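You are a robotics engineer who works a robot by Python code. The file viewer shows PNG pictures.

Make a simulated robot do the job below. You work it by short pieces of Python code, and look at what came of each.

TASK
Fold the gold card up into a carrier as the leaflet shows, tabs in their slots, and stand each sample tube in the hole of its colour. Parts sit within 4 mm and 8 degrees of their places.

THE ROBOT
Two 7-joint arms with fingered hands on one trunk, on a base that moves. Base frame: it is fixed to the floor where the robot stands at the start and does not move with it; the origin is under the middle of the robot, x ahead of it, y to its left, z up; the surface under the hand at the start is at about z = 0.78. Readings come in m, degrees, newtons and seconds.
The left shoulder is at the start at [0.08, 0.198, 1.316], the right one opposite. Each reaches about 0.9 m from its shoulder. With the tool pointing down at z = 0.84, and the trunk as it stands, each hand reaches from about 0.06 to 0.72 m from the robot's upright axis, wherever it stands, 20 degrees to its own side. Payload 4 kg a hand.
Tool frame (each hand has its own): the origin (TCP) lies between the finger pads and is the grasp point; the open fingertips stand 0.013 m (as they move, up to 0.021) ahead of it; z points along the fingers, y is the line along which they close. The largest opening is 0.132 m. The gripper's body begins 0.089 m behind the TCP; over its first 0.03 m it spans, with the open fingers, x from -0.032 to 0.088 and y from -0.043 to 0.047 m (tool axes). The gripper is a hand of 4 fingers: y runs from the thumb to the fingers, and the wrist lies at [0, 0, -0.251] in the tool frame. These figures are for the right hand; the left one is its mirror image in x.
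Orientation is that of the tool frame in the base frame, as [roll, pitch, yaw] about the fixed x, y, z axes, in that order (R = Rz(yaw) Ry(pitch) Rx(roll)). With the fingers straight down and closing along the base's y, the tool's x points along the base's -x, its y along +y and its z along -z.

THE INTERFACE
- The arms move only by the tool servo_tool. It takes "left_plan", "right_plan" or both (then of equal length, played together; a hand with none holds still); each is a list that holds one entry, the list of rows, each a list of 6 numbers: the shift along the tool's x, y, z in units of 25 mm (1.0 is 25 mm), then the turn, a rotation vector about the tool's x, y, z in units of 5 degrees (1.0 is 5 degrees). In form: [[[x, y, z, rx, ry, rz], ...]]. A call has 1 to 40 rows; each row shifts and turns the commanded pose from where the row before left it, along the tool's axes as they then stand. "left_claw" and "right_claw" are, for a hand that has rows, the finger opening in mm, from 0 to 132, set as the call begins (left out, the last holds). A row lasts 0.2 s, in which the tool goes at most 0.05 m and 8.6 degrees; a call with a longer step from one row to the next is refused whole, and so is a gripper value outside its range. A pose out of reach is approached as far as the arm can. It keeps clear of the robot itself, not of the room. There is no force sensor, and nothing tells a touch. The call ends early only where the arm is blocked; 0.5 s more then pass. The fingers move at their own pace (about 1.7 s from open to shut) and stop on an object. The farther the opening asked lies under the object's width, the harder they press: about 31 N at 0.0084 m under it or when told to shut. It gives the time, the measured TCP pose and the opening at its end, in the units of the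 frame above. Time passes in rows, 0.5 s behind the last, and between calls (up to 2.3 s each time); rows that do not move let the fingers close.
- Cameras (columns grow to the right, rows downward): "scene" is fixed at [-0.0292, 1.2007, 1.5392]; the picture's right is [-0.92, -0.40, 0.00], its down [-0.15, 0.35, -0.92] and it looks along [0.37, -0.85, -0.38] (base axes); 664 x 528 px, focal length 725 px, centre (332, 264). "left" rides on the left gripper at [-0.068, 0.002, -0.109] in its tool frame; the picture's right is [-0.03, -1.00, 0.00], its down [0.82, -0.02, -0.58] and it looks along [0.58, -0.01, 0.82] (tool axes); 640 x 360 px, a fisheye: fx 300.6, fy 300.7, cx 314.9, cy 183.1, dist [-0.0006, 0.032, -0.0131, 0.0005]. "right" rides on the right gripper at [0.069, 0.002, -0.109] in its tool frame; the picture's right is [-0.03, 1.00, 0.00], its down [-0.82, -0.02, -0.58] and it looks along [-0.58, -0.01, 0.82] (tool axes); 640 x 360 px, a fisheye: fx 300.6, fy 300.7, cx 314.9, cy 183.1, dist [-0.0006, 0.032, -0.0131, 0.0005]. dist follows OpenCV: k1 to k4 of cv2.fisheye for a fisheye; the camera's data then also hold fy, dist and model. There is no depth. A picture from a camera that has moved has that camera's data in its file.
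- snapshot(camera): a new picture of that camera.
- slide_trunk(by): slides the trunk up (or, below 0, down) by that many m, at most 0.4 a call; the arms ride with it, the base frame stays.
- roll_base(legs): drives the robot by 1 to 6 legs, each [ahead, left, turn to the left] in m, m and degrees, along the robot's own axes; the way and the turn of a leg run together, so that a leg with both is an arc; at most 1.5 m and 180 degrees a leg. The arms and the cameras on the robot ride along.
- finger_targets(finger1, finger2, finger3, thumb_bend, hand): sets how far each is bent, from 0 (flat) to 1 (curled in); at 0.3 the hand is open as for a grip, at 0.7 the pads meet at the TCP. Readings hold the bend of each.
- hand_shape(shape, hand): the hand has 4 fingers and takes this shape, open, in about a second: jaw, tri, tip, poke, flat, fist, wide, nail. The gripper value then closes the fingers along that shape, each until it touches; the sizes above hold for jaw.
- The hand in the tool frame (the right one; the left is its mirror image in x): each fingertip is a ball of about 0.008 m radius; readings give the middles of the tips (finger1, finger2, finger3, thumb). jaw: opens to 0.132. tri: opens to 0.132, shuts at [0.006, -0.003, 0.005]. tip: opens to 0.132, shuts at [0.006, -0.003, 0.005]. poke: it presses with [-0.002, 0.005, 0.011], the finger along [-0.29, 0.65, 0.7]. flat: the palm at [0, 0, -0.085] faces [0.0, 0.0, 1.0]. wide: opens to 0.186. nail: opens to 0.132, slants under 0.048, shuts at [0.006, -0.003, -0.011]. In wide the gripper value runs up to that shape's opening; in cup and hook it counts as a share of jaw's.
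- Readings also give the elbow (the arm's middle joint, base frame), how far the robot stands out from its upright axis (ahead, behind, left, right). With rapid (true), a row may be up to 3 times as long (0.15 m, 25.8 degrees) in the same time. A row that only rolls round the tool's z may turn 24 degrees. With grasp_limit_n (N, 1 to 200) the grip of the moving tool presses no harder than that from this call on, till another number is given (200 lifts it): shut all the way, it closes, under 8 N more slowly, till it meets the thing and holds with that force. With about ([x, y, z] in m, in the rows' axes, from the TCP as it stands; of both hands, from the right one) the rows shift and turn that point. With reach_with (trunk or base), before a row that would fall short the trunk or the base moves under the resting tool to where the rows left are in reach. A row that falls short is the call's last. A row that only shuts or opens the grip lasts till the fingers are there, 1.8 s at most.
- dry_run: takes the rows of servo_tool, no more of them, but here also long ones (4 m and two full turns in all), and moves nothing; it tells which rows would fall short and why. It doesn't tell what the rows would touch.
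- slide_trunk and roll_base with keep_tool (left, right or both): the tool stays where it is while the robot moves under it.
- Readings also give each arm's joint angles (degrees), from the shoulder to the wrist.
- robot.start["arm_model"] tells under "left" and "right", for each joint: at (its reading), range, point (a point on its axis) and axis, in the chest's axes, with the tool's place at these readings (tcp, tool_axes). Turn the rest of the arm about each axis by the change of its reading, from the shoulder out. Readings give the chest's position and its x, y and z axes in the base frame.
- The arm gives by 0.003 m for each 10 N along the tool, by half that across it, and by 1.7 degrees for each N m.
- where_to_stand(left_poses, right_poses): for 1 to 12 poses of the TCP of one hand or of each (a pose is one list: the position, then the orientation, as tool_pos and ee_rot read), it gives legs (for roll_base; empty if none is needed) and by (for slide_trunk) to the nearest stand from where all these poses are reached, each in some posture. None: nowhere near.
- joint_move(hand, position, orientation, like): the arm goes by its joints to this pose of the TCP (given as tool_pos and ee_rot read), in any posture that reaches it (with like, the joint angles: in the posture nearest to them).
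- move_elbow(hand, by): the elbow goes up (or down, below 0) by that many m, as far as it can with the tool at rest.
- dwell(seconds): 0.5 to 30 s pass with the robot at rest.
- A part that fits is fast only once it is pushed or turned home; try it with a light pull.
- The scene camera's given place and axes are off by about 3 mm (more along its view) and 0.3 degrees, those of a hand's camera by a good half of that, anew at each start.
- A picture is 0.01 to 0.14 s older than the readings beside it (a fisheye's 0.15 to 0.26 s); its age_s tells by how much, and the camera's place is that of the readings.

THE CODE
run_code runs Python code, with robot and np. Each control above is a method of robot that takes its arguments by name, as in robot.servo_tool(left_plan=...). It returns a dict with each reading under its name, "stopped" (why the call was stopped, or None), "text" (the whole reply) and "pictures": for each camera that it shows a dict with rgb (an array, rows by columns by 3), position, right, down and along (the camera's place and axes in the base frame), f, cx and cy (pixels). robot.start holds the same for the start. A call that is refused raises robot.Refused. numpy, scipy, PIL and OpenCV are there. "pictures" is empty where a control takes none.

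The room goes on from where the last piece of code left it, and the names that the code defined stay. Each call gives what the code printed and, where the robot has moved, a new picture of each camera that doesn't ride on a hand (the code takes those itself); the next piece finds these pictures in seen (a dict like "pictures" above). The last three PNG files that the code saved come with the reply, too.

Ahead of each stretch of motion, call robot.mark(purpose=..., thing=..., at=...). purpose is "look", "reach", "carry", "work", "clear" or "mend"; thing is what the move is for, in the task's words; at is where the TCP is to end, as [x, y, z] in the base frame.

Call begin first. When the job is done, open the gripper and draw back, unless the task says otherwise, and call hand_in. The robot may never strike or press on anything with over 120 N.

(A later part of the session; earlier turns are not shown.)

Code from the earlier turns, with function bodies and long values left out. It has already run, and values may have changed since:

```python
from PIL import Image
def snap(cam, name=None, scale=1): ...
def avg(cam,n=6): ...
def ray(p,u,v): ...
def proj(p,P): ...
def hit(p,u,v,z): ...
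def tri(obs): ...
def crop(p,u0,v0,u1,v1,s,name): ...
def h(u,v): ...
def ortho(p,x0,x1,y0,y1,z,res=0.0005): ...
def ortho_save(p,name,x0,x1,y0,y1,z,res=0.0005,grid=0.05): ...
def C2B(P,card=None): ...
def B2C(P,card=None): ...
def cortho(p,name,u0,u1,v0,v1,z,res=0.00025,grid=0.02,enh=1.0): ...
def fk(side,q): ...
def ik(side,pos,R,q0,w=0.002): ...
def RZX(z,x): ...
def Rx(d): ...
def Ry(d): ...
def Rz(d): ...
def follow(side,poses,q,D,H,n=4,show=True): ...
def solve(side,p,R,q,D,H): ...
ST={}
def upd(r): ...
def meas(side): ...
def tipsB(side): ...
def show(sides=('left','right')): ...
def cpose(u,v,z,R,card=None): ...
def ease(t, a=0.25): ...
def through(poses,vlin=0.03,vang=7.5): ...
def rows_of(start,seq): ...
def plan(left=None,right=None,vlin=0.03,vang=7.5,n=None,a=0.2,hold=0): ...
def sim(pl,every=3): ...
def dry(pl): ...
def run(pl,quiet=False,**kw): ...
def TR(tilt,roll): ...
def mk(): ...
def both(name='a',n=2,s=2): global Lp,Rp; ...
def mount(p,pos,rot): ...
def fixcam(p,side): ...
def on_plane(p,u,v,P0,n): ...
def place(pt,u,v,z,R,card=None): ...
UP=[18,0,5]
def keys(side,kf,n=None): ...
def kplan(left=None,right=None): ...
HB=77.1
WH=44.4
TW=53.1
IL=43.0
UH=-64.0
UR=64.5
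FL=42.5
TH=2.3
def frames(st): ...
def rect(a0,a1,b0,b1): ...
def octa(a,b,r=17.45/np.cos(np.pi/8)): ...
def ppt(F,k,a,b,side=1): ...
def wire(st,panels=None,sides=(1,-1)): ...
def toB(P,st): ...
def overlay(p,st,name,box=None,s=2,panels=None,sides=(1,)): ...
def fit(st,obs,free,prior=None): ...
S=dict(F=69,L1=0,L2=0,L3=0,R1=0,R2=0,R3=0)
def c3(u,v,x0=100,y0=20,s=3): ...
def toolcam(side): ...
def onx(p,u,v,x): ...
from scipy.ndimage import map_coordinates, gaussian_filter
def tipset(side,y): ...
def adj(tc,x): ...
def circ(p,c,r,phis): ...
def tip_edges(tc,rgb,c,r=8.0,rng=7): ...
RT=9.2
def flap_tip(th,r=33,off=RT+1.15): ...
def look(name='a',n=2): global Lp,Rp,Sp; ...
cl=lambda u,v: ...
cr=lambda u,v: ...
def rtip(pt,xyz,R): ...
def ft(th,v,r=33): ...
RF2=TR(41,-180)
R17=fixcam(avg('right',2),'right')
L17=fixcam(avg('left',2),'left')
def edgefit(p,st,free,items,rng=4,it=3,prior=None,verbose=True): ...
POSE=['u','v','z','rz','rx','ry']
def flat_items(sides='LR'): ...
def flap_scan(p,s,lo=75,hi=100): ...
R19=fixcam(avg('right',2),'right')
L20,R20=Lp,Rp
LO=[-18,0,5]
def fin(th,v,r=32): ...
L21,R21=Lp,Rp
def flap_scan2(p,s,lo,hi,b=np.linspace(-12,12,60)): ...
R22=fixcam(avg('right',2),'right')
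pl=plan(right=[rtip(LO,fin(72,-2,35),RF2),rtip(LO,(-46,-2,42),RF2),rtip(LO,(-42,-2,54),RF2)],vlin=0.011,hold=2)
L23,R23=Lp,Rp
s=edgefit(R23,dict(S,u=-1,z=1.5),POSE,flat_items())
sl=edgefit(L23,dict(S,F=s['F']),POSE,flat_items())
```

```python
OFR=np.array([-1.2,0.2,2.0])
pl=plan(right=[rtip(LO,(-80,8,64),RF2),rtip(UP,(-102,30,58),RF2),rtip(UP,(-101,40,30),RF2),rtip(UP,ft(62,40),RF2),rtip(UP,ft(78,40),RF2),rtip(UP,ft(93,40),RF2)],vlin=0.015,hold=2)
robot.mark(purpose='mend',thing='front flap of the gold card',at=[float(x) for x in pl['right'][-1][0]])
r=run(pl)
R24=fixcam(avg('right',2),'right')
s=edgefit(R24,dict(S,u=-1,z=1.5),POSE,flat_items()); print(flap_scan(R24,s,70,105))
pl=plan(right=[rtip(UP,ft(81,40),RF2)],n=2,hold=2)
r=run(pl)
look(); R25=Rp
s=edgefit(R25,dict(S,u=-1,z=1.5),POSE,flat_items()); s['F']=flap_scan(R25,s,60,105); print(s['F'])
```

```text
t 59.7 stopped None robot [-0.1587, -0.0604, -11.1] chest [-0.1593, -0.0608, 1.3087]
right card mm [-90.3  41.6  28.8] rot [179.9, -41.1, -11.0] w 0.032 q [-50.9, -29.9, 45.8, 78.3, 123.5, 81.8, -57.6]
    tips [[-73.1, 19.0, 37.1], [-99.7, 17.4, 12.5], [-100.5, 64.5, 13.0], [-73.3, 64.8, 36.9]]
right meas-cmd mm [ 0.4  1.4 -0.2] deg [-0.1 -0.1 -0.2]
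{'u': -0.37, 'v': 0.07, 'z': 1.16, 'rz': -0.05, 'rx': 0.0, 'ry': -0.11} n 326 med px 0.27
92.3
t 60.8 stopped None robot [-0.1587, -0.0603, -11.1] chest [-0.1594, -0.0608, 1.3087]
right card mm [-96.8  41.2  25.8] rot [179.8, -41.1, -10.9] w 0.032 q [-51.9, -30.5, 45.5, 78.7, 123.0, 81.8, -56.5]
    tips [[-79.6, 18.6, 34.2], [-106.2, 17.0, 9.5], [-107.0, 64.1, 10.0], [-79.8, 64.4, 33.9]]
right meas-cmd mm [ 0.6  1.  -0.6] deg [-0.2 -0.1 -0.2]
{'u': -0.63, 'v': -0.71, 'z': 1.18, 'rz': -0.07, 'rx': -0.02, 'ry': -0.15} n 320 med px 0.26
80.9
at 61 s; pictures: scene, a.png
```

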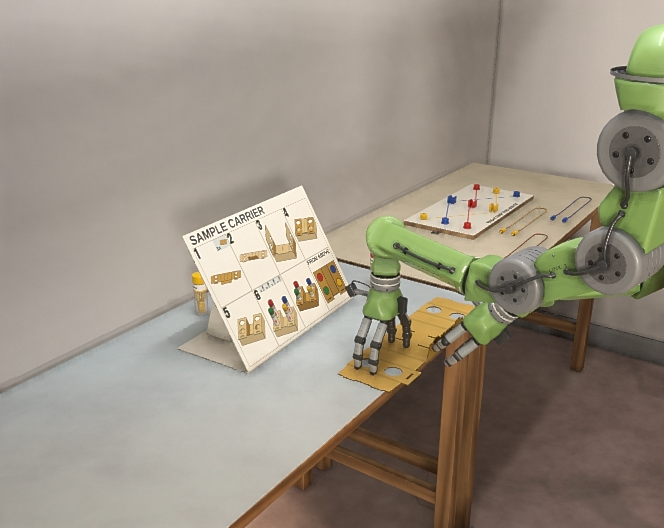

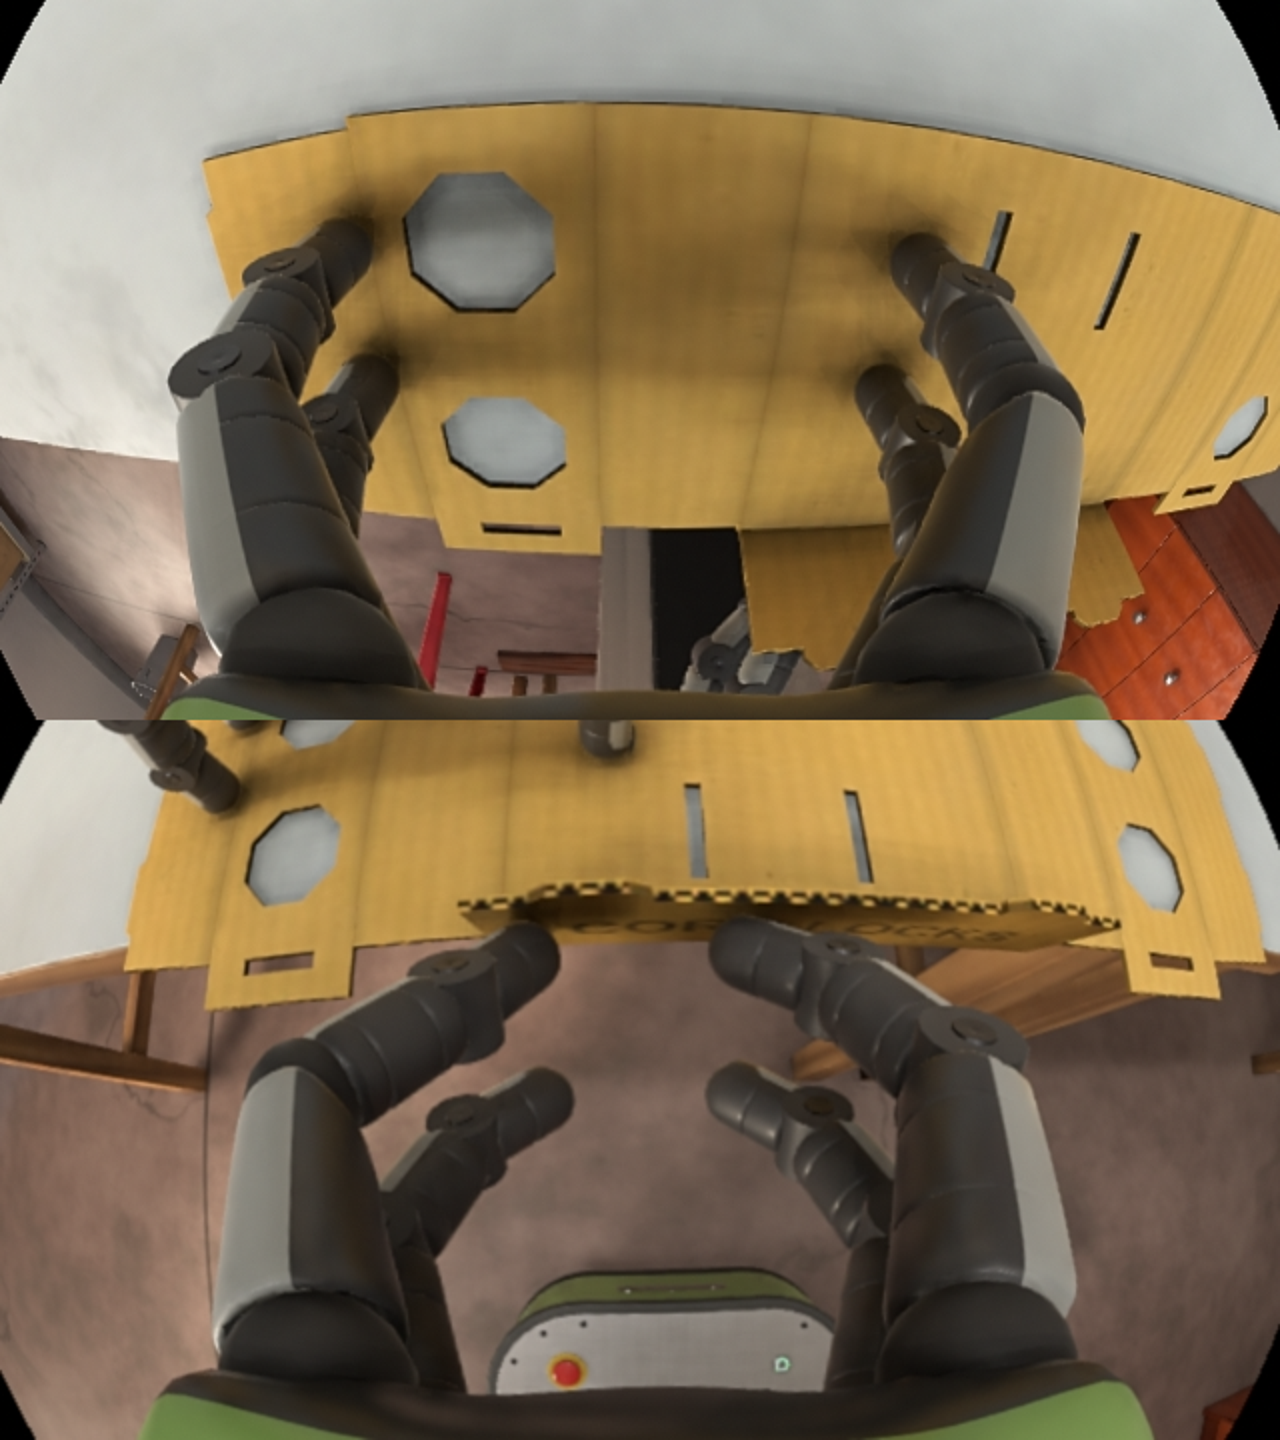

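```python
pl=plan(right=[rtip(UP,ft(t,40,r_),RF2) for t,r_ in ((104,33),(119,33),(133,33))],vlin=0.009,hold=2)
r=run(pl)
look(); R26,L26=Rp,Lp
fl_items=[('F',[(FL,63),(FL,HB),(5,HB)],-1),('F',[(FL,-63),(FL,-HB),(5,-HB)],-1)]
def corr_angle(p,ref,sref,s,lo,hi):
    # match the printed outer face of the flap against a reference picture
    a,b=np.meshgrid(np.linspace(30,48,30),np.linspace(-76,76,300)); a=a.ravel(); b=b.ravel()
    def samp(p,s):
        uv=proj(p,toB(ppt(frames(s),'F',a,b,-1),s)); g=p['rgb'][...,0].astype(float); g=gaussian_filter(g,0.6)-gaussian_filter(g,3)
        return map_coordinates(g,[uv[:,1],uv[:,0]],order=1)
    m=(b<-5); v0=samp(ref,sref)[m]
    sc=[(np.corrcoef(v0,samp(p,dict(s,F=F_))[m])[0,1],round(F_,1)) for F_ in np.arange(lo,hi,0.1)]
    return max(sc)
s17=edgefit(R17,dict(S,u=-.5,z=2),POSE,flat_items()); s17['F']=127.3
s19=edgefit(R19,dict(S,u=-.5,z=2),POSE,flat_items())
s26=edgefit(R26,dict(S,u=-.5,z=2),POSE,flat_items())
print(corr_angle(R19,R17,s17,s19,120,140),corr_angle(R26,R17,s17,s26,120,140),flap_scan(R26,s26,120,140))
box=(340,240,620,340)
a=Image.fromarray(L17['rgb']).crop(box).resize((1680,600),Image.BICUBIC); b=Image.fromarray(L26['rgb']).crop(box).resize((1680,600),Image.BICUBIC)
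Image.fromarray(np.vstack([a,b])).save('b.png')
```

```text
t 62.7 stopped None robot [-0.1587, -0.0604, -11.1] chest [-0.1599, -0.0604, 1.3084]
right card mm [-68.4  41.5  29.3] rot [179.9, -41.4, -10.9] w 0.0306 q [-47.7, -26.7, 45.0, 75.7, 125.6, 79.2, -59.4]
    tips [[-52.1, 17.4, 37.9], [-79.0, 19.4, 13.5], [-77.8, 64.1, 14.1], [-51.2, 65.1, 38.4]]
right meas-cmd mm [-1.2  1.3  2.6] deg [-0.1 -0.4 -0.1]
{'u': 0.64, 'v': 1.18, 'z': 0.59, 'rz': -0.04, 'rx': 0.06, 'ry': 0.04} n 350 med px 0.26
{'u': -0.81, 'v': -0.49, 'z': 2.36, 'rz': -0.03, 'rx': -0.1, 'ry': 0.03} n 348 med px 0.27
{'u': -0.96, 'v': -0.23, 'z': 2.72, 'rz': -0.09, 'rx': -0.05, 'ry': 0.08} n 350 med px 0.26
(np.float64(0.7976283227204852), np.float64(132.5)) (np.float64(0.9640617283470483), np.float64(127.6)) 127.6
at 63 s; pictures: scene, a.png, b.png
```

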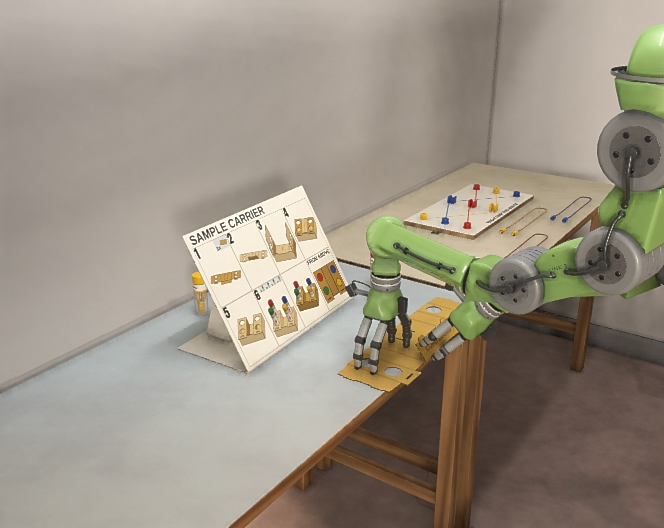

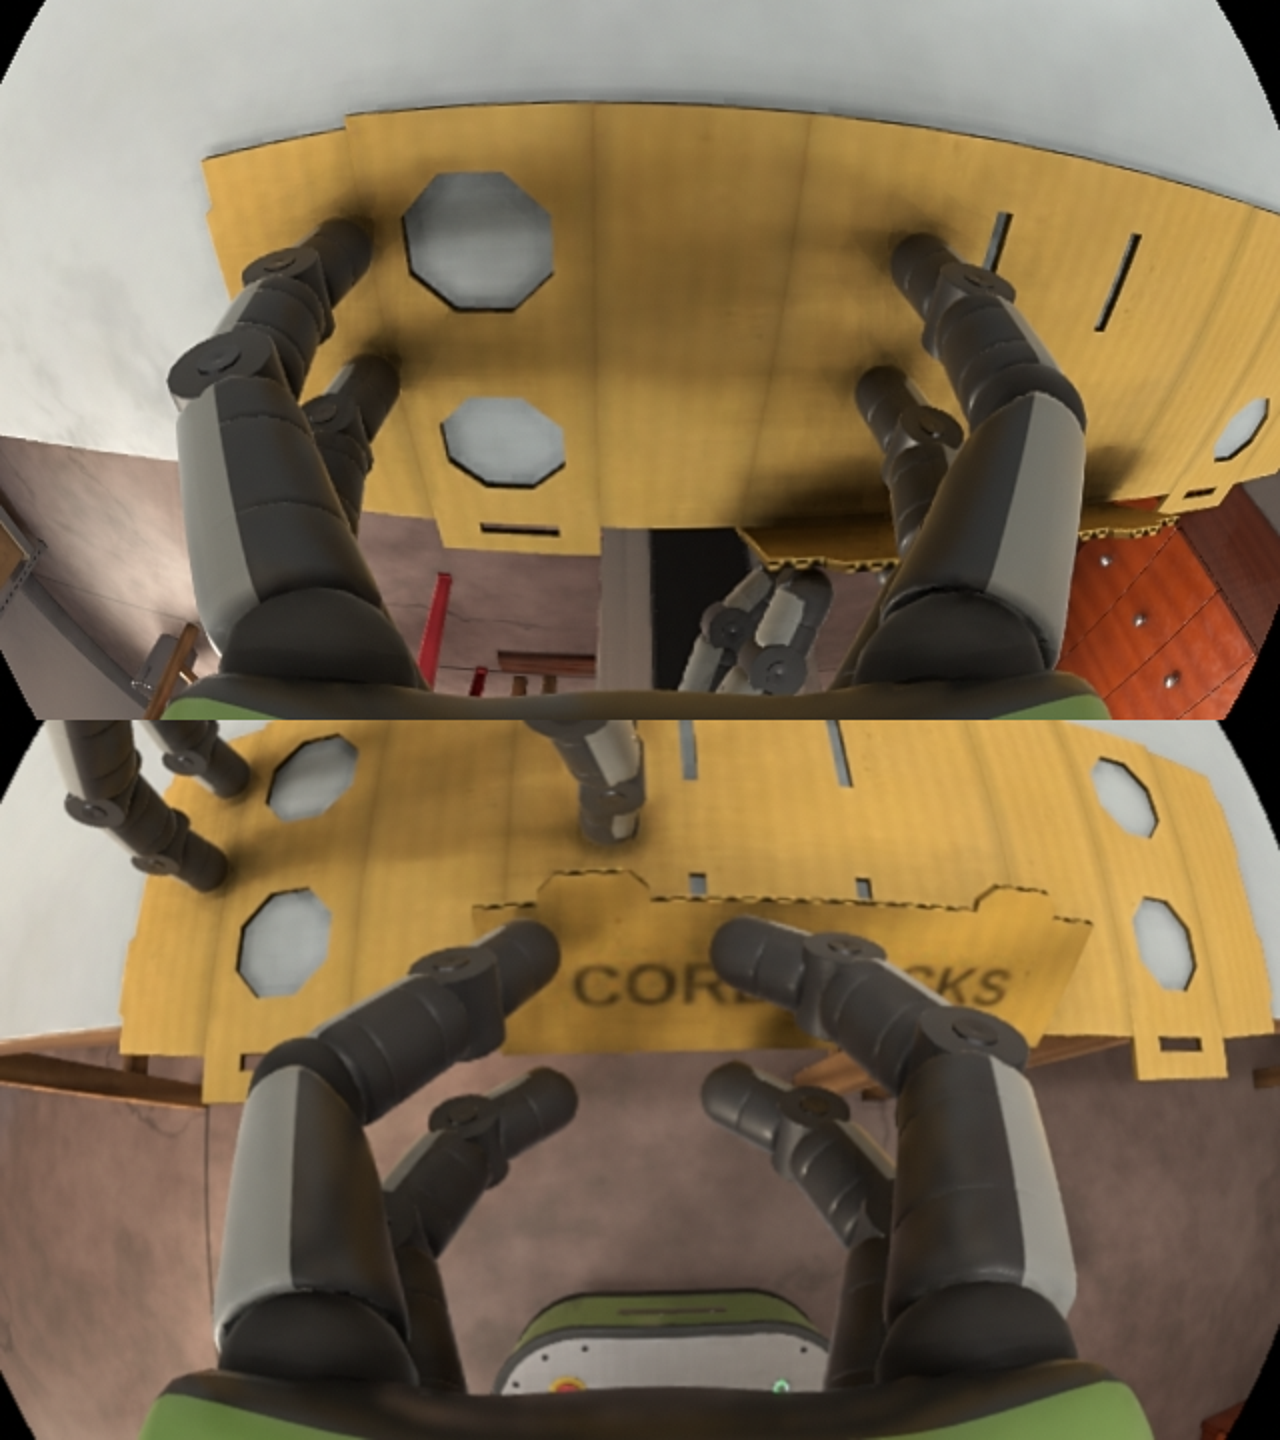

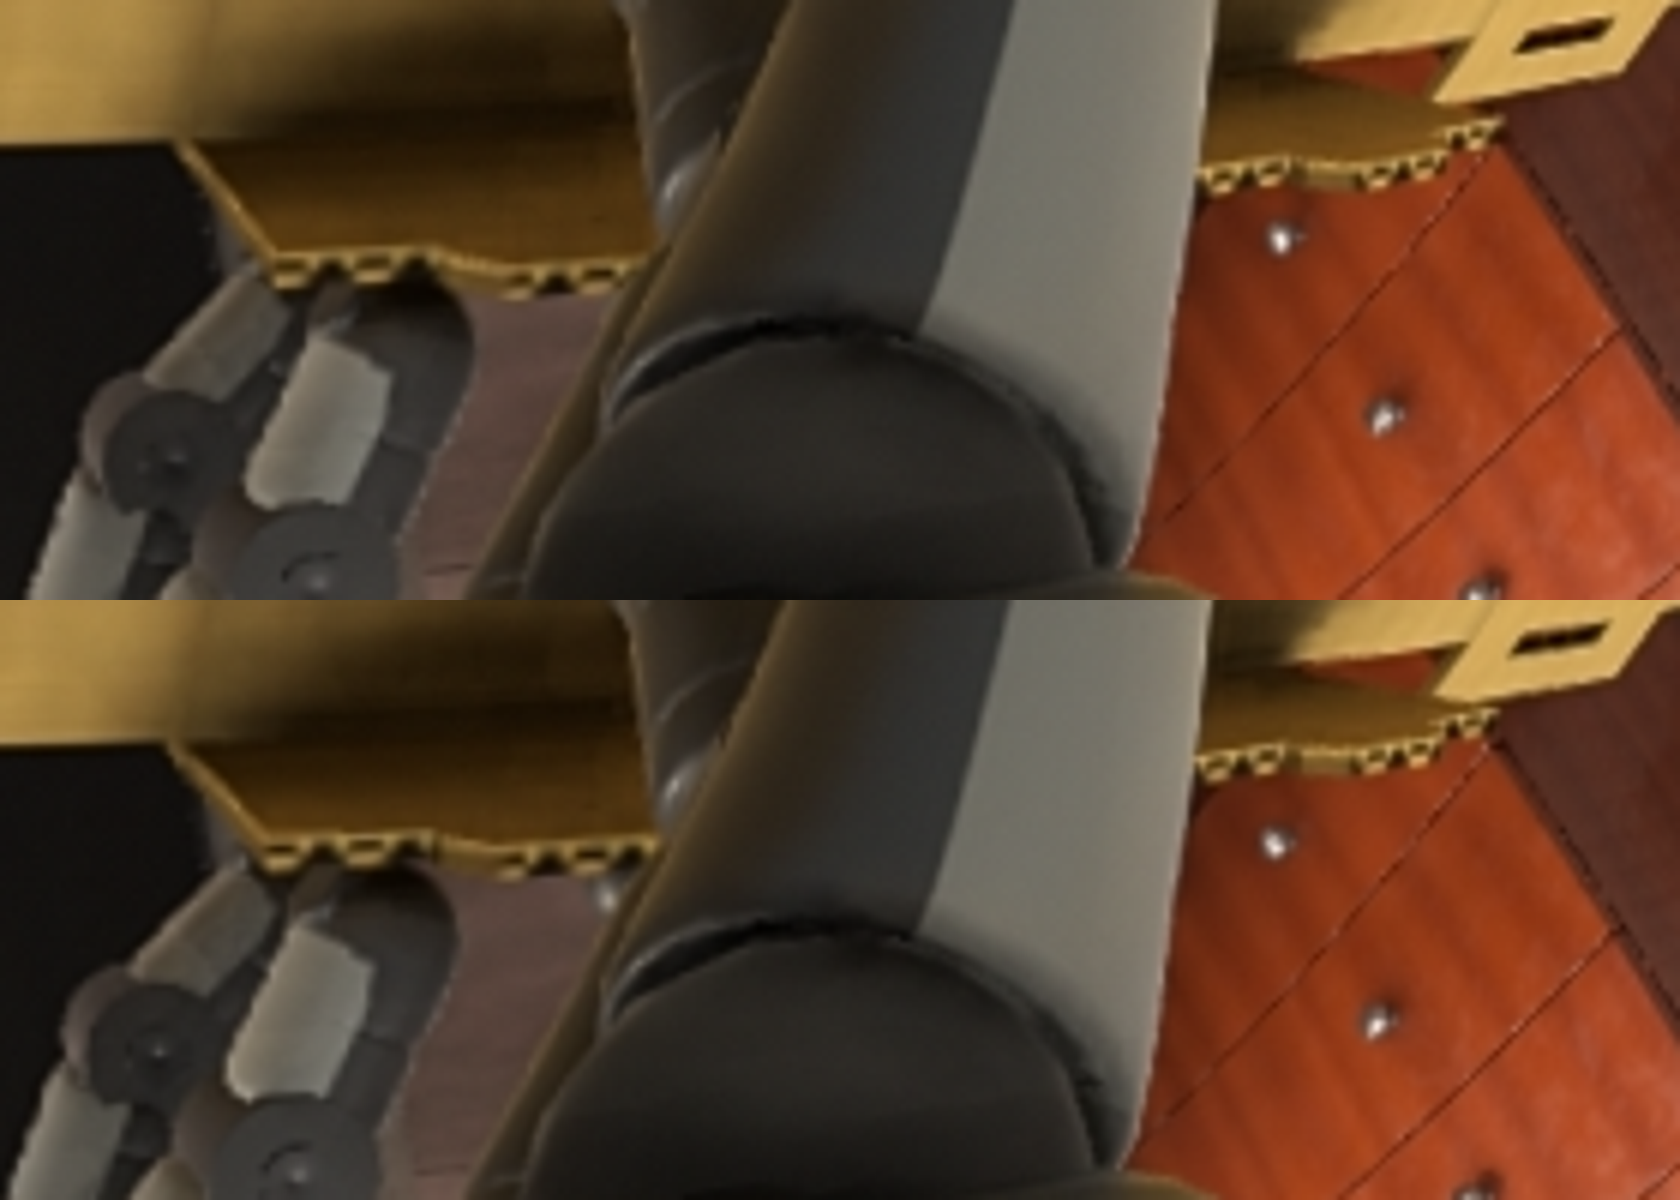

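```python
pl=plan(right=[rtip(UP,ft(134.4,40),RF2)],n=1,hold=1)
r=run(pl)
L27=fixcam(avg('left',2),'left'); R27=fixcam(avg('right',2),'right')
pl=plan(right=[rtip(UP,ft(t,40,r_),RF2) for t,r_ in ((112,33),(90,33),(70,33))],vlin=0.01,hold=2)
r=run(pl)
look(); L28,R28=Lp,Rp
s27=edgefit(R27,dict(S,u=-.5,z=2),POSE,flat_items()); print(corr_angle(R27,R17,s17,s27,120,140))
s=edgefit(R28,dict(S,u=-.5,z=1.5),POSE,flat_items()); s['F']=flap_scan(R28,s); print(s['F'])
a=Image.fromarray(L26['rgb']).crop(box).resize((1680,600),Image.BICUBIC); b=Image.fromarray(L27['rgb']).crop(box).resize((1680,600),Image.BICUBIC)
Image.fromarray(np.vstack([a,b])).save('b.png')
```

```text
t 63.6 stopped None robot [-0.1587, -0.0604, -11.1] chest [-0.1599, -0.0607, 1.3084]
right card mm [-68.1  41.3  29.1] rot [179.9, -41.4, -11.0] w 0.0302 q [-47.7, -26.5, 45.0, 75.6, 125.5, 79.3, -59.4]
    tips [[-50.3, 16.3, 36.2], [-78.8, 19.2, 13.3], [-77.5, 63.9, 13.9], [-51.6, 66.4, 36.4]]
right meas-cmd mm [-1.8  1.1  2.8] deg [-0.1 -0.4 -0.2]
t 65.1 stopped None robot [-0.1587, -0.0603, -11.1] chest [-0.1599, -0.0602, 1.3081]
right card mm [-102.4   42.1   23.6] rot [179.8, -41.1, -10.7] w 0.0291 q [-52.7, -31.1, 45.2, 79.1, 122.5, 81.9, -55.5]
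    tips [[-85.1, 18.4, 31.3], [-113.0, 19.9, 7.9], [-112.7, 65.0, 7.8], [-84.9, 66.1, 30.3]]
right meas-cmd mm [0.7 1.9 0.7] deg [-0.2 -0.1  0. ]
{'u': -1.62, 'v': -0.55, 'z': 2.17, 'rz': -0.07, 'rx': -0.03, 'ry': 0.02} n 343 med px 0.28
(np.float64(0.9166180465034348), np.float64(129.3))
{'u': -0.83, 'v': 1.67, 'z': 1.8, 'rz': 0.16, 'rx': -0.03, 'ry': -0.02} n 291 med px 0.26
90.5
at 65 s; pictures: scene, a.png, b.png
```

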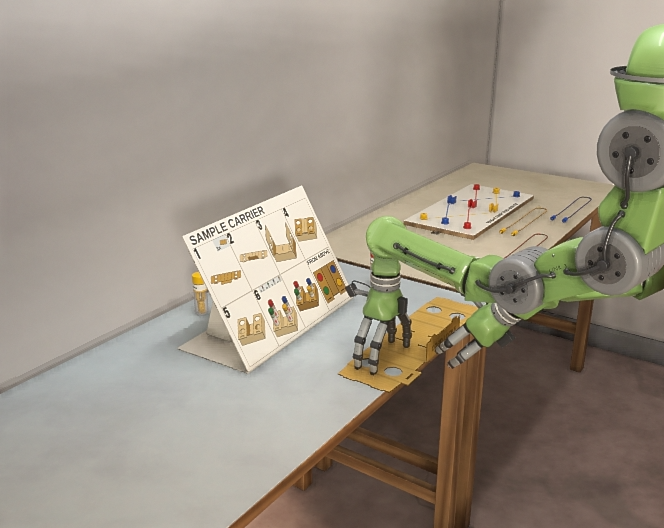

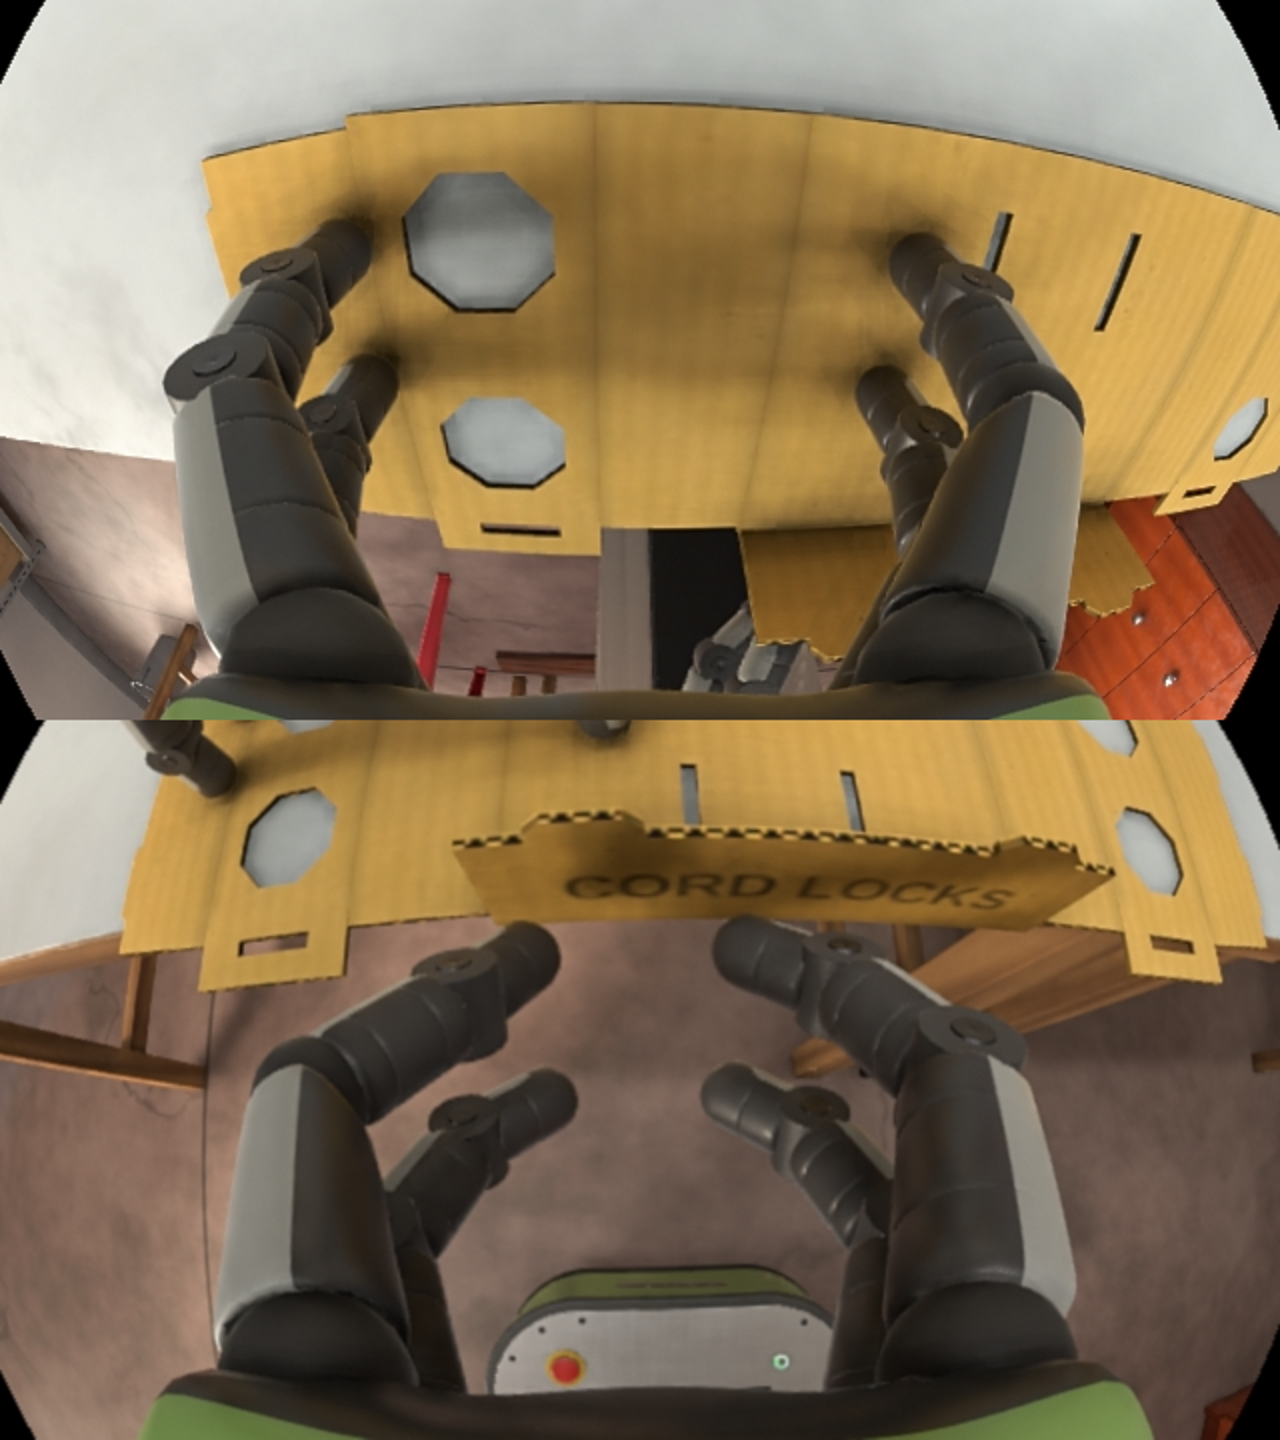

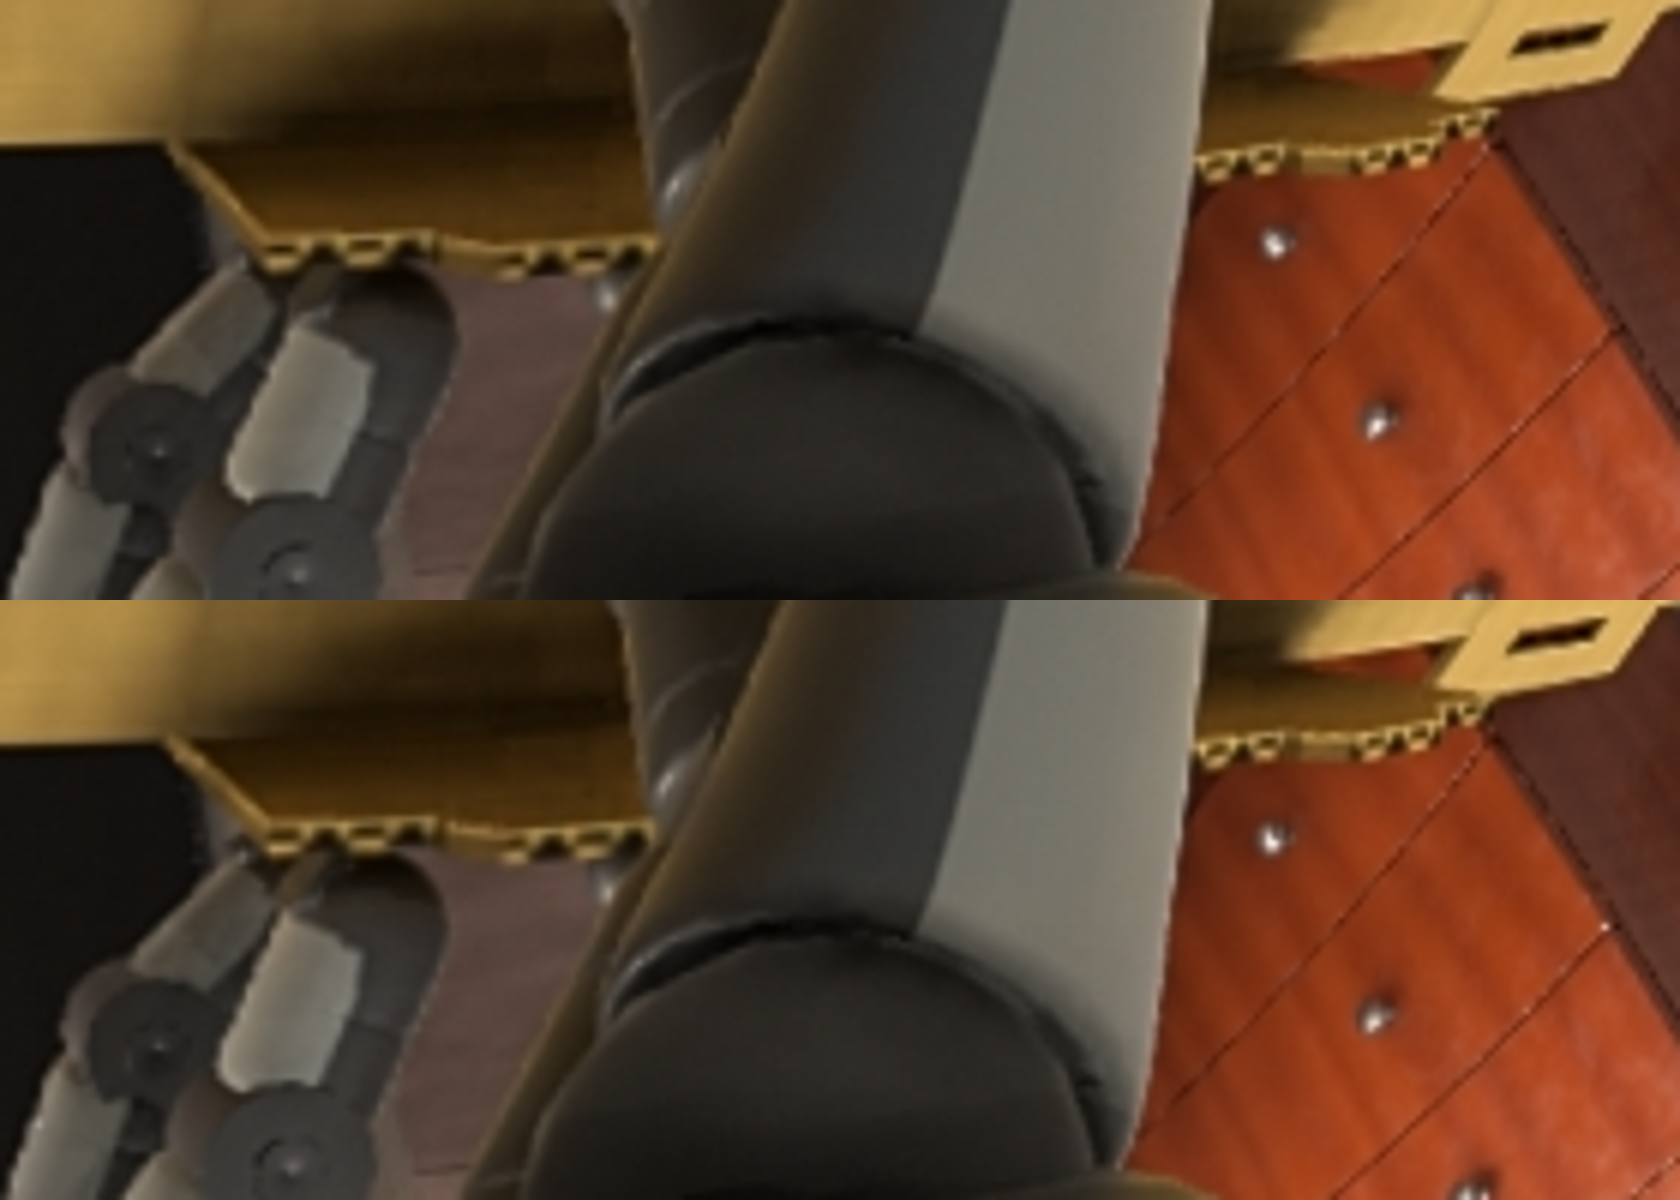

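```python
S['F']=90.5
FJ={0:((8,5),(25,-13),(38,-45)),30:((23,5),(37,-15),(46,-48)),60:((38,5),(47,-18),(52,-50)),100:((58,5),(59,-20),(57,-52)),132:((74,5),(66.5,-20),(56,-52))}
def hand_spheres(side,w):
    ws=sorted(FJ); J=np.array([[[np.interp(w,ws,[FJ[k][j][c] for k in ws]) for c in (0,1)] for j in range(3)]])[0]
    J=np.vstack([J,[33,-97]]); rad=[RT,10.5,12,13]; out=[]
    for sx in (1,-1):
        for sy in (1,-1):
            for j in range(3):
                for t in np.linspace(0,1,7)[:-1]:
                    y,z=J[j]+(J[j+1]-J[j])*t; out.append((sx*18,sy*y,z,rad[j]+(rad[j+1]-rad[j])*t))
    for x in (-18,18):
        for y in (-28,0,28):
            for z in (-105,-130): out.append((x,y,z,18))
    m=1 if side=='right' else -1
    out+=[(m*69,0,-112,24),(m*50,0,-125,15),(-m*35,0,-125,18),(0,0,-170,42),(0,0,-210,45),(0,0,-251,55)]
    return np.array(out,float)
def in_card(pose,sph,off=0):
    p,R=pose; return B2C(p+sph[:,:3]@R.T/1000)*1000-off
EXT={'base':(-HB,HB,UH,UR),'F':(0,FL,-HB,HB),'1':(0,WH,-61.8,UR),'2':(0,TW,-75.8,UR),'3':(0,IL+2,-60,60.5)}
def sdist(P,rad,st,k,ext=None):
    o,d,e,n=frames(st)[k]; a0,a1,b0,b1=ext or EXT[k if k in EXT else k[1]]
    q=P-o; a,b,c=q@d,q@e,q@n
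    da=np.maximum(np.maximum(a0-a,a-a1),0); db=np.maximum(np.maximum(b0-b,b-b1),0); dc=np.maximum(np.abs(c)-TH/2,0)
    return np.sqrt(da**2+db**2+dc**2)-rad
UEDGE=-45.0
def table_dist(P,rad):
    du=np.maximum(UEDGE-P[:,0],0); dz=np.maximum(P[:,2]-0.4,0); return np.hypot(du,dz)-rad
def wing_pose(side,wing,ang,panel,a,u,R,w,gap=0,off=None,st0=None,sy=None,verbose=True):
    """hand pose whose inner fingers just touch the wing's outer face"""
    off=OFR if off is None else off
    st=dict(st0 or S); st.update({wing+str(i+1):ang[i] for i in range(3)}); o,d,e,n=frames(st)[wing+str(panel)]
    sph=hand_spheres(side,w); m=1 if side=='right' else -1
    ref=np.array([m*18,(sy or -1)*(w/2+8),5.])
    def pose(t): return place(ref,*(o+a*d+u*e-t*n+off),R)
    def dmin(t):
        P=in_card(pose(t),sph,off); return min(sdist(P,sph[:,3],st,wing+str(i)).min() for i in (1,2,3))
    t=60.0
    while dmin(t)>0.02 and t>-20: t-=max(dmin(t),0.02)
    ps=pose(t+gap); P=in_card(ps,sph,off)
    ds={i:sdist(in_card(pose(t),sph,off),sph[:,3],st,wing+str(i)) for i in (1,2,3)}; k=min(ds,key=lambda i:ds[i].min()); j=ds[k].argmin()
    o2,d2,_,_=frames(st)[wing+str(k)]; Pc=in_card(pose(t),sph,off)[j]
    other='left' if side=='right' else 'right'; so=hand_spheres(other,ST[other+'_width']*1000); Po=in_card(meas(other),so)
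    dh=(np.linalg.norm(P[:,None]-Po[None],axis=2)-sph[:,3][:,None]-so[:,3][None]).min()
    dw=min(sdist(Po,so[:,3],st,wing+str(i)).min() for i in (1,2,3))
    if verbose: print(ang,'tip',np.round(o+a*d+u*e-(t+gap)*n),'touch panel',k,'sph',j,'at a=%.0f u=%.0f'%((Pc-o2)@d2,Pc[0]),'| table %.0f flap %.0f hand %.0f wing-other %.0f'%(table_dist(P,sph[:,3]).min(),sdist(P,sph[:,3],st,'F',(0,50,-HB,HB)).min(),dh,dw))
    return ps
OFR=np.array([-0.8,0.3,1.6]); W=90
T=lambda t:TR(t,-180)
seqR=[((0,0,0),2,44,-63,T(52),9),((0,0,0),2,44,-62,T(52),0),((12,7,0),2,45,-61,T(52),0),((26,13,0),2,48,-58,T(52),0),((42,17,0),3,6,-52,T(50),0),((58,21,4),3,22,-46,T(46),0),((74,24,8),3,32,-38,T(38),0),((88,26,9),3,36,-24,T(27),0),
      ((102,27,9),3,37,-6,T(15),0),((102,40,10),3,35,8,T(7),0),((98,54,11),3,33,14,T(4),0),((93,72,12),3,31,16,T(3),0),((91,89,13),3,29,16,T(3),0)]
PR=[wing_pose('right','R',*q[:5],W,gap=q[5]) for q in seqR]
```

```text
(0, 0, 0) tip [ -63. -166.  -32.] touch panel 2 sph 24 at a=41 u=-82 | table 9 flap 79 hand 208 wing-other 117
(0, 0, 0) tip [ -62. -166.  -24.] touch panel 2 sph 24 at a=41 u=-81 | table 8 flap 77 hand 207 wing-other 117
(12, 7, 0) tip [ -61. -172.    1.] touch panel 2 sph 24 at a=47 u=-80 | table 7 flap 82 hand 210 wing-other 117
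(26, 13, 0) tip [ -58. -170.   31.] touch panel 2 sph 25 at a=57 u=-82 | table 24 flap 81 hand 209 wing-other 117
(42, 17, 0) tip [ -52. -155.   73.] touch panel 3 sph 22 at a=14 u=-65 | table 45 flap 69 hand 197 wing-other 116
(58, 21, 4) tip [ -46. -129.  111.] touch panel 3 sph 24 at a=39 u=-64 | table 80 flap 53 hand 177 wing-other 116
(74, 24, 8) tip [-38. -86. 131.] touch panel 3 sph 54 at a=11 u=-66 | table 102 flap 49 hand 141 wing-other 116
(88, 26, 9) tip [-24. -54. 135.] touch panel 3 sph 54 at a=22 u=-56 | table 110 flap 58 hand 111 wing-other 97
(102, 27, 9) tip [ -6. -19. 124.] touch panel 3 sph 54 at a=31 u=-41 | table 105 flap 57 hand 73 wing-other 62
(102, 40, 10) tip [  8.  -2. 107.] touch panel 3 sph 54 at a=33 u=-28 | table 93 flap 52 hand 51 wing-other 41
(98, 54, 11) tip [14.  4. 92.] touch panel 3 sph 54 at a=32 u=-22 | table 80 flap 47 hand 41 wing-other 30
(93, 72, 12) tip [16.  7. 73.] touch panel 3 sph 54 at a=31 u=-20 | table 62 flap 38 hand 33 wing-other 23
(91, 89, 13) tip [16.  8. 51.] touch panel 3 sph 54 at a=29 u=-20 | table 40 flap 33 hand 28 wing-other 21
at 65 s; pictures: none, as the robot has not moved
```

```python
T=lambda t,y=0:Rz(y)@TR(t,-180)
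seqR=[((0,0,0),2,44,-63,T(52,4),8),((0,0,0),2,44,-62,T(52,4),0),((12,7,0),2,45,-61,T(52,6),0),((26,13,0),2,48,-58,T(52,9),0),((42,17,0),3,6,-50,T(50,12),0),((58,21,4),3,22,-36,T(45,14),0),((74,24,8),3,32,-20,T(36,14),0),((88,26,9),3,36,-8,T(26,10),0),
      ((102,27,9),3,37,4,T(15,4),0),((102,40,10),3,35,12,T(7),0),((98,54,11),3,33,16,T(3),0),((93,72,12),3,31,17,T(2),0),((91,89,13),3,29,17,T(2),0)]
PR=[wing_pose('right','R',*q[:5],W,gap=q[5]) for q in seqR]
REF=[18,-53,5]
app=[rtip(REF,(-105,0,10),T(46,0)),rtip(REF,(-108,-120,-28),T(52,3)),rtip(REF,(-80,-165,-33),T(52,4)),PR[0]]
plA=plan(right=app,vlin=0.03,hold=1); dry(plA)
sph=hand_spheres('right',W)
for ps in plA['right']:
    P=in_card(ps,sph,OFR); print('%.0f'%min([table_dist(P,sph[:,3]).min()]+[sdist(P,sph[:,3],S,k).min() for k in ('F','R1','R2','R3','L1','L2')]),end=' ')
pl2=plan(right=app+PR[1:],vlin=0.03); dry(pl2); sim(pl2,4)
```

```text
(0, 0, 0) tip [ -63. -166.  -31.] touch panel 2 sph 24 at a=42 u=-82 | table 1 flap 80 hand 209 wing-other 117
(0, 0, 0) tip [ -62. -166.  -24.] touch panel 2 sph 24 at a=42 u=-81 | table 0 flap 78 hand 207 wing-other 117
(12, 7, 0) tip [ -61. -171.    2.] touch panel 2 sph 24 at a=49 u=-81 | table -4 flap 84 hand 210 wing-other 117
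(26, 13, 0) tip [ -58. -168.   34.] touch panel 2 sph 24 at a=58 u=-78 | table 10 flap 81 hand 207 wing-other 117
(42, 17, 0) tip [ -50. -154.   74.] touch panel 3 sph 22 at a=15 u=-63 | table 37 flap 72 hand 196 wing-other 116
(58, 21, 4) tip [ -36. -126.  112.] touch panel 3 sph 24 at a=39 u=-54 | table 77 flap 56 hand 171 wing-other 116
(74, 24, 8) tip [-20. -83. 130.] touch panel 3 sph 18 at a=32 u=-20 | table 100 flap 52 hand 135 wing-other 116
(88, 26, 9) tip [ -8. -49. 132.] touch panel 3 sph 54 at a=20 u=-40 | table 107 flap 60 hand 104 wing-other 97
(102, 27, 9) tip [  4. -17. 123.] touch panel 3 sph 54 at a=29 u=-31 | table 104 flap 60 hand 71 wing-other 62
(102, 40, 10) tip [ 12.  -2. 107.] touch panel 3 sph 54 at a=33 u=-24 | table 93 flap 55 hand 51 wing-other 41
(98, 54, 11) tip [16.  4. 92.] touch panel 3 sph 54 at a=32 u=-20 | table 80 flap 48 hand 40 wing-other 30
(93, 72, 12) tip [17.  7. 73.] touch panel 3 sph 54 at a=31 u=-19 | table 62 flap 39 hand 33 wing-other 23
(91, 89, 13) tip [17.  8. 51.] touch panel 3 sph 54 at a=29 u=-19 | table 40 flap 34 hand 29 wing-other 21
14 rows; right hand would fall short: row 10, 11 (row 10: joint 5 at its end (1 is at the shoulder); short by 0.03 m and 1.0 degrees; the last pose is in reach with the trunk moved by 0.05 m; with reach_with the robot looks for a place from which the rows are in reach)
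right fingertips at the last pose, as now bent (base frame): [[0.256, -0.391, 0.751], [0.234, -0.386, 0.723], [0.239, -0.342, 0.723], [0.262, -0.343, 0.751]]
13 17 24 29 22 22 25 33 34 30 21 8 1 1 29 rows; right hand would fall short: row 11, 12, 14, 15, 16 (row 11: joint 2, 5 at its end (1 is at the shoulder); short by 0.02 m and 1.0 degrees; another posture of the arm reaches the last pose; with reach_with the robot looks for a place from which the rows are in reach)
right fingertips at the last pose, as now bent (base frame): [[0.361, -0.235, 0.832], [0.326, -0.227, 0.832], [0.335, -0.182, 0.832], [0.37, -0.188, 0.832]]
right 0 [-52. -32.  45.  80. 123.  81. -56.] 0.0 0.0
right 4 [-48. -42.  43.  87. 124.  71. -52.] 0.0 0.0
right 8 [-21. -50.  34.  91. 141.  34. -59.] 0.0 0.0
right 10 [ -3. -64.  63.  63. 162.  12. -78.] 4.8 2.9
right 11 [  1. -64.  74.  49. 162.   7. -79.] 9.4 5.8
right 12 [ 13. -64.  85.  37.  65. -18.  24.] 0.0 0.0
right 16 [ 13. -64.  76.  74.  41. -52.  65.] 0.0 0.0
right 20 [-11. -48.  92.  60.  26. -89. 116.] 0.0 0.0
right 24 [ -18.   -7.   80.   24.   37. -115.  146.] 0.0 0.0
right 28 [ -19.   -4.   73.   23.   35. -109.  144.] 0.0 0.0
at 65 s; pictures: scene
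```

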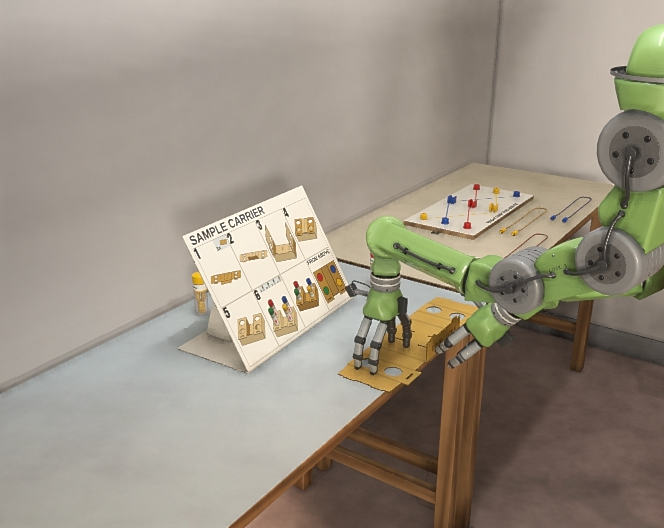

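```python
seqR=[((0,0,0),2,44,-63,T(50,-9),8),((0,0,0),2,44,-62,T(50,-9),0),((12,7,0),2,43,-61,T(50,-9),0),((26,13,0),2,45,-57,T(48,-7),0),((42,17,0),3,3,-49,T(45,-2),0),((58,21,4),3,20,-36,T(40,7),0),((74,24,8),3,32,-20,T(33,12),0),((88,26,9),3,37,-8,T(24,10),0),
      ((102,27,9),3,37,4,T(14,4),0),((102,40,10),3,35,12,T(7),0),((98,54,11),3,33,16,T(3),0),((93,72,12),3,31,17,T(2),0),((91,89,13),3,29,17,T(2),0)]
PR=[wing_pose('right','R',*q[:5],W,gap=q[5]) for q in seqR]
app=[rtip(REF,(-105,0,10),T(45,-2)),rtip(REF,(-104,-120,-28),T(50,-8)),rtip(REF,(-80,-163,-33),T(50,-9)),PR[0]]
plA=plan(right=app,vlin=0.03,hold=1); dry(plA)
def clear(seq,side,w,st,ks):
    sph=hand_spheres(side,w); out=[]
    for ps in seq:
        P=in_card(ps,sph,OFR); out.append('%.0f'%min([table_dist(P,sph[:,3]).min()]+[sdist(P,sph[:,3],st,k).min() for k in ks]))
    print(' '.join(out))
clear(plA['right'],'right',W,S,('F','R1','R2','R3','L1','L2'))
pl2=plan(right=app+PR[1:],vlin=0.03); dry(pl2); sim(pl2,3)
```

```text
(0, 0, 0) tip [ -63. -166.  -32.] touch panel 2 sph 24 at a=38 u=-81 | table 9 flap 75 hand 206 wing-other 117
(0, 0, 0) tip [ -62. -166.  -26.] touch panel 2 sph 25 at a=38 u=-84 | table 8 flap 74 hand 204 wing-other 117
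(12, 7, 0) tip [ -61. -171.   -3.] touch panel 2 sph 25 at a=43 u=-83 | table 7 flap 78 hand 208 wing-other 117
(26, 13, 0) tip [ -57. -172.   25.] touch panel 2 sph 26 at a=55 u=-83 | table 18 flap 80 hand 210 wing-other 117
(42, 17, 0) tip [ -49. -158.   68.] touch panel 3 sph 24 at a=16 u=-66 | table 42 flap 70 hand 198 wing-other 116
(58, 21, 4) tip [ -36. -129.  109.] touch panel 3 sph 26 at a=47 u=-59 | table 77 flap 56 hand 173 wing-other 116
(74, 24, 8) tip [-20. -83. 130.] touch panel 3 sph 18 at a=32 u=-20 | table 101 flap 53 hand 135 wing-other 116
(88, 26, 9) tip [ -8. -48. 133.] touch panel 3 sph 54 at a=22 u=-40 | table 109 flap 61 hand 104 wing-other 97
(102, 27, 9) tip [  4. -17. 122.] touch panel 3 sph 54 at a=29 u=-31 | table 104 flap 60 hand 71 wing-other 62
(102, 40, 10) tip [ 12.  -2. 107.] touch panel 3 sph 54 at a=33 u=-24 | table 93 flap 55 hand 51 wing-other 41
(98, 54, 11) tip [16.  4. 92.] touch panel 3 sph 54 at a=32 u=-20 | table 80 flap 48 hand 40 wing-other 30
(93, 72, 12) tip [17.  7. 73.] touch panel 3 sph 54 at a=31 u=-19 | table 62 flap 39 hand 33 wing-other 23
(91, 89, 13) tip [17.  8. 51.] touch panel 3 sph 54 at a=29 u=-19 | table 40 flap 34 hand 29 wing-other 21
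13 rows; every row is in reach
right fingertips at the last pose, as now bent (base frame): [[0.24, -0.387, 0.749], [0.218, -0.377, 0.722], [0.233, -0.335, 0.722], [0.256, -0.342, 0.749]]
13 18 25 29 26 31 38 35 29 21 11 6 6
29 rows; every row is in reach
right fingertips at the last pose, as now bent (base frame): [[0.361, -0.235, 0.832], [0.326, -0.226, 0.832], [0.335, -0.182, 0.832], [0.37, -0.188, 0.832]]
right 0 [-52. -32.  45.  80. 123.  81. -56.] 0.0 0.0
right 3 [-50. -38.  44.  84. 123.  77. -53.] 0.0 0.0
right 6 [-42. -47.  40.  90. 124.  63. -47.] 0.0 0.0
right 9 [-25. -50.  34.  89. 127.  43. -44.] 0.0 0.0
right 12 [ -3. -45.  35.  85. 153.  32. -74.] 0.0 0.0
right 15 [   3.  -18.  -12.  131.  162.   64. -107.] 0.3 0.3
right 18 [  -0.   -8.   -4.  132.  154.  100. -129.] 0.0 0.0
right 21 [ -15.   10.    2.  116.  125.  138. -137.] 0.0 0.0
right 24 [ -18.   24.    1.   93.  114.  154. -137.] 0.0 0.0
right 27 [ -19.   25.   -3.   89.  125.  141. -126.] 0.0 0.0
right 28 [ -19.   25.   -3.   89.  126.  140. -126.] 0.0 0.0
at 65 s; pictures: scene
```

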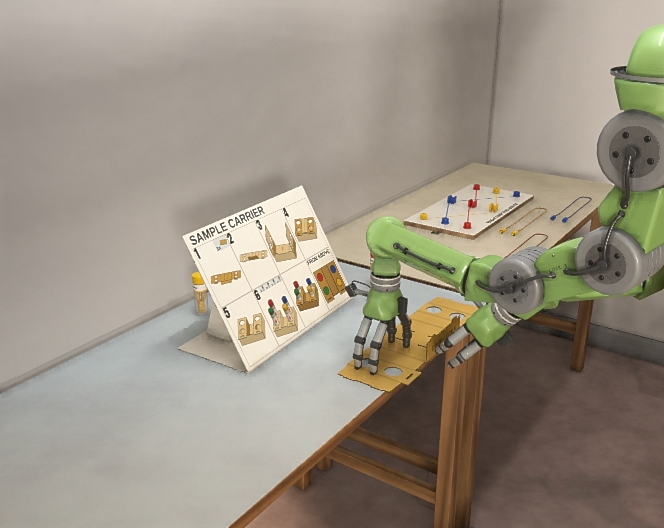

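```python
plA=plan(right=app,vlin=0.03)
robot.mark(purpose='reach',thing='right side wall of the gold card',at=[float(x) for x in plA['right'][-1][0]])
r=run(plA,right_claw=W)
pl=plan(right=PR[1:5],vlin=0.016,hold=1); dry(pl)
robot.mark(purpose='work',thing='right side wall of the gold card',at=[float(x) for x in pl['right'][-1][0]])
r=run(pl)
look(); L30,R30,S30=Lp,Rp,Sp
st=dict(S,R1=42,R2=17,R3=0); overlay(L30,dict(st,u=.5,v=1,z=-1),'b',(340,60,640,360),4); overlay(R30,dict(st,u=-.8,z=1.6),'c')
```

```text
t 67.9 stopped None robot [-0.1587, -0.0603, -11.1] chest [-0.1602, -0.0605, 1.3081]
right card mm [ -86.4 -215.4  -40.7] rot [179.7, -50.0, -19.3] w 0.0897 q [-3.0, -46.3, 37.8, 82.1, 151.4, 29.6, -71.1]
    tips [[-77.7, -269.7, -31.0], [-102.0, -267.2, -58.2], [-85.9, -163.0, -58.3], [-62.8, -165.6, -30.1]]
right meas-cmd mm [ 0.9 -0.3  0.8] deg [-0.2  0.   0.3]
10 rows; every row is in reach
right fingertips at the last pose, as now bent (base frame): [[0.257, -0.413, 0.85], [0.232, -0.407, 0.825], [0.256, -0.305, 0.824], [0.28, -0.309, 0.85]]
t 70.1 stopped None robot [-0.1587, -0.0604, -11.1] chest [-0.1581, -0.0603, 1.2904]
right card mm [ -66.9 -207.8   61. ] rot [-180.0, -45.0, -12.5] w 0.0898 q [2.7, -47.6, 42.2, 104.2, 164.0, 63.0, -108.6]
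    tips [[-50.8, -260.7, 69.0], [-77.5, -261.0, 44.0], [-74.3, -155.6, 44.2], [-48.3, -154.6, 70.8]]
right meas-cmd mm [1.  1.8 0.4] deg [-0.   0.   0.4]
at 70 s; pictures: scene, a.png, b.png, c.png
```

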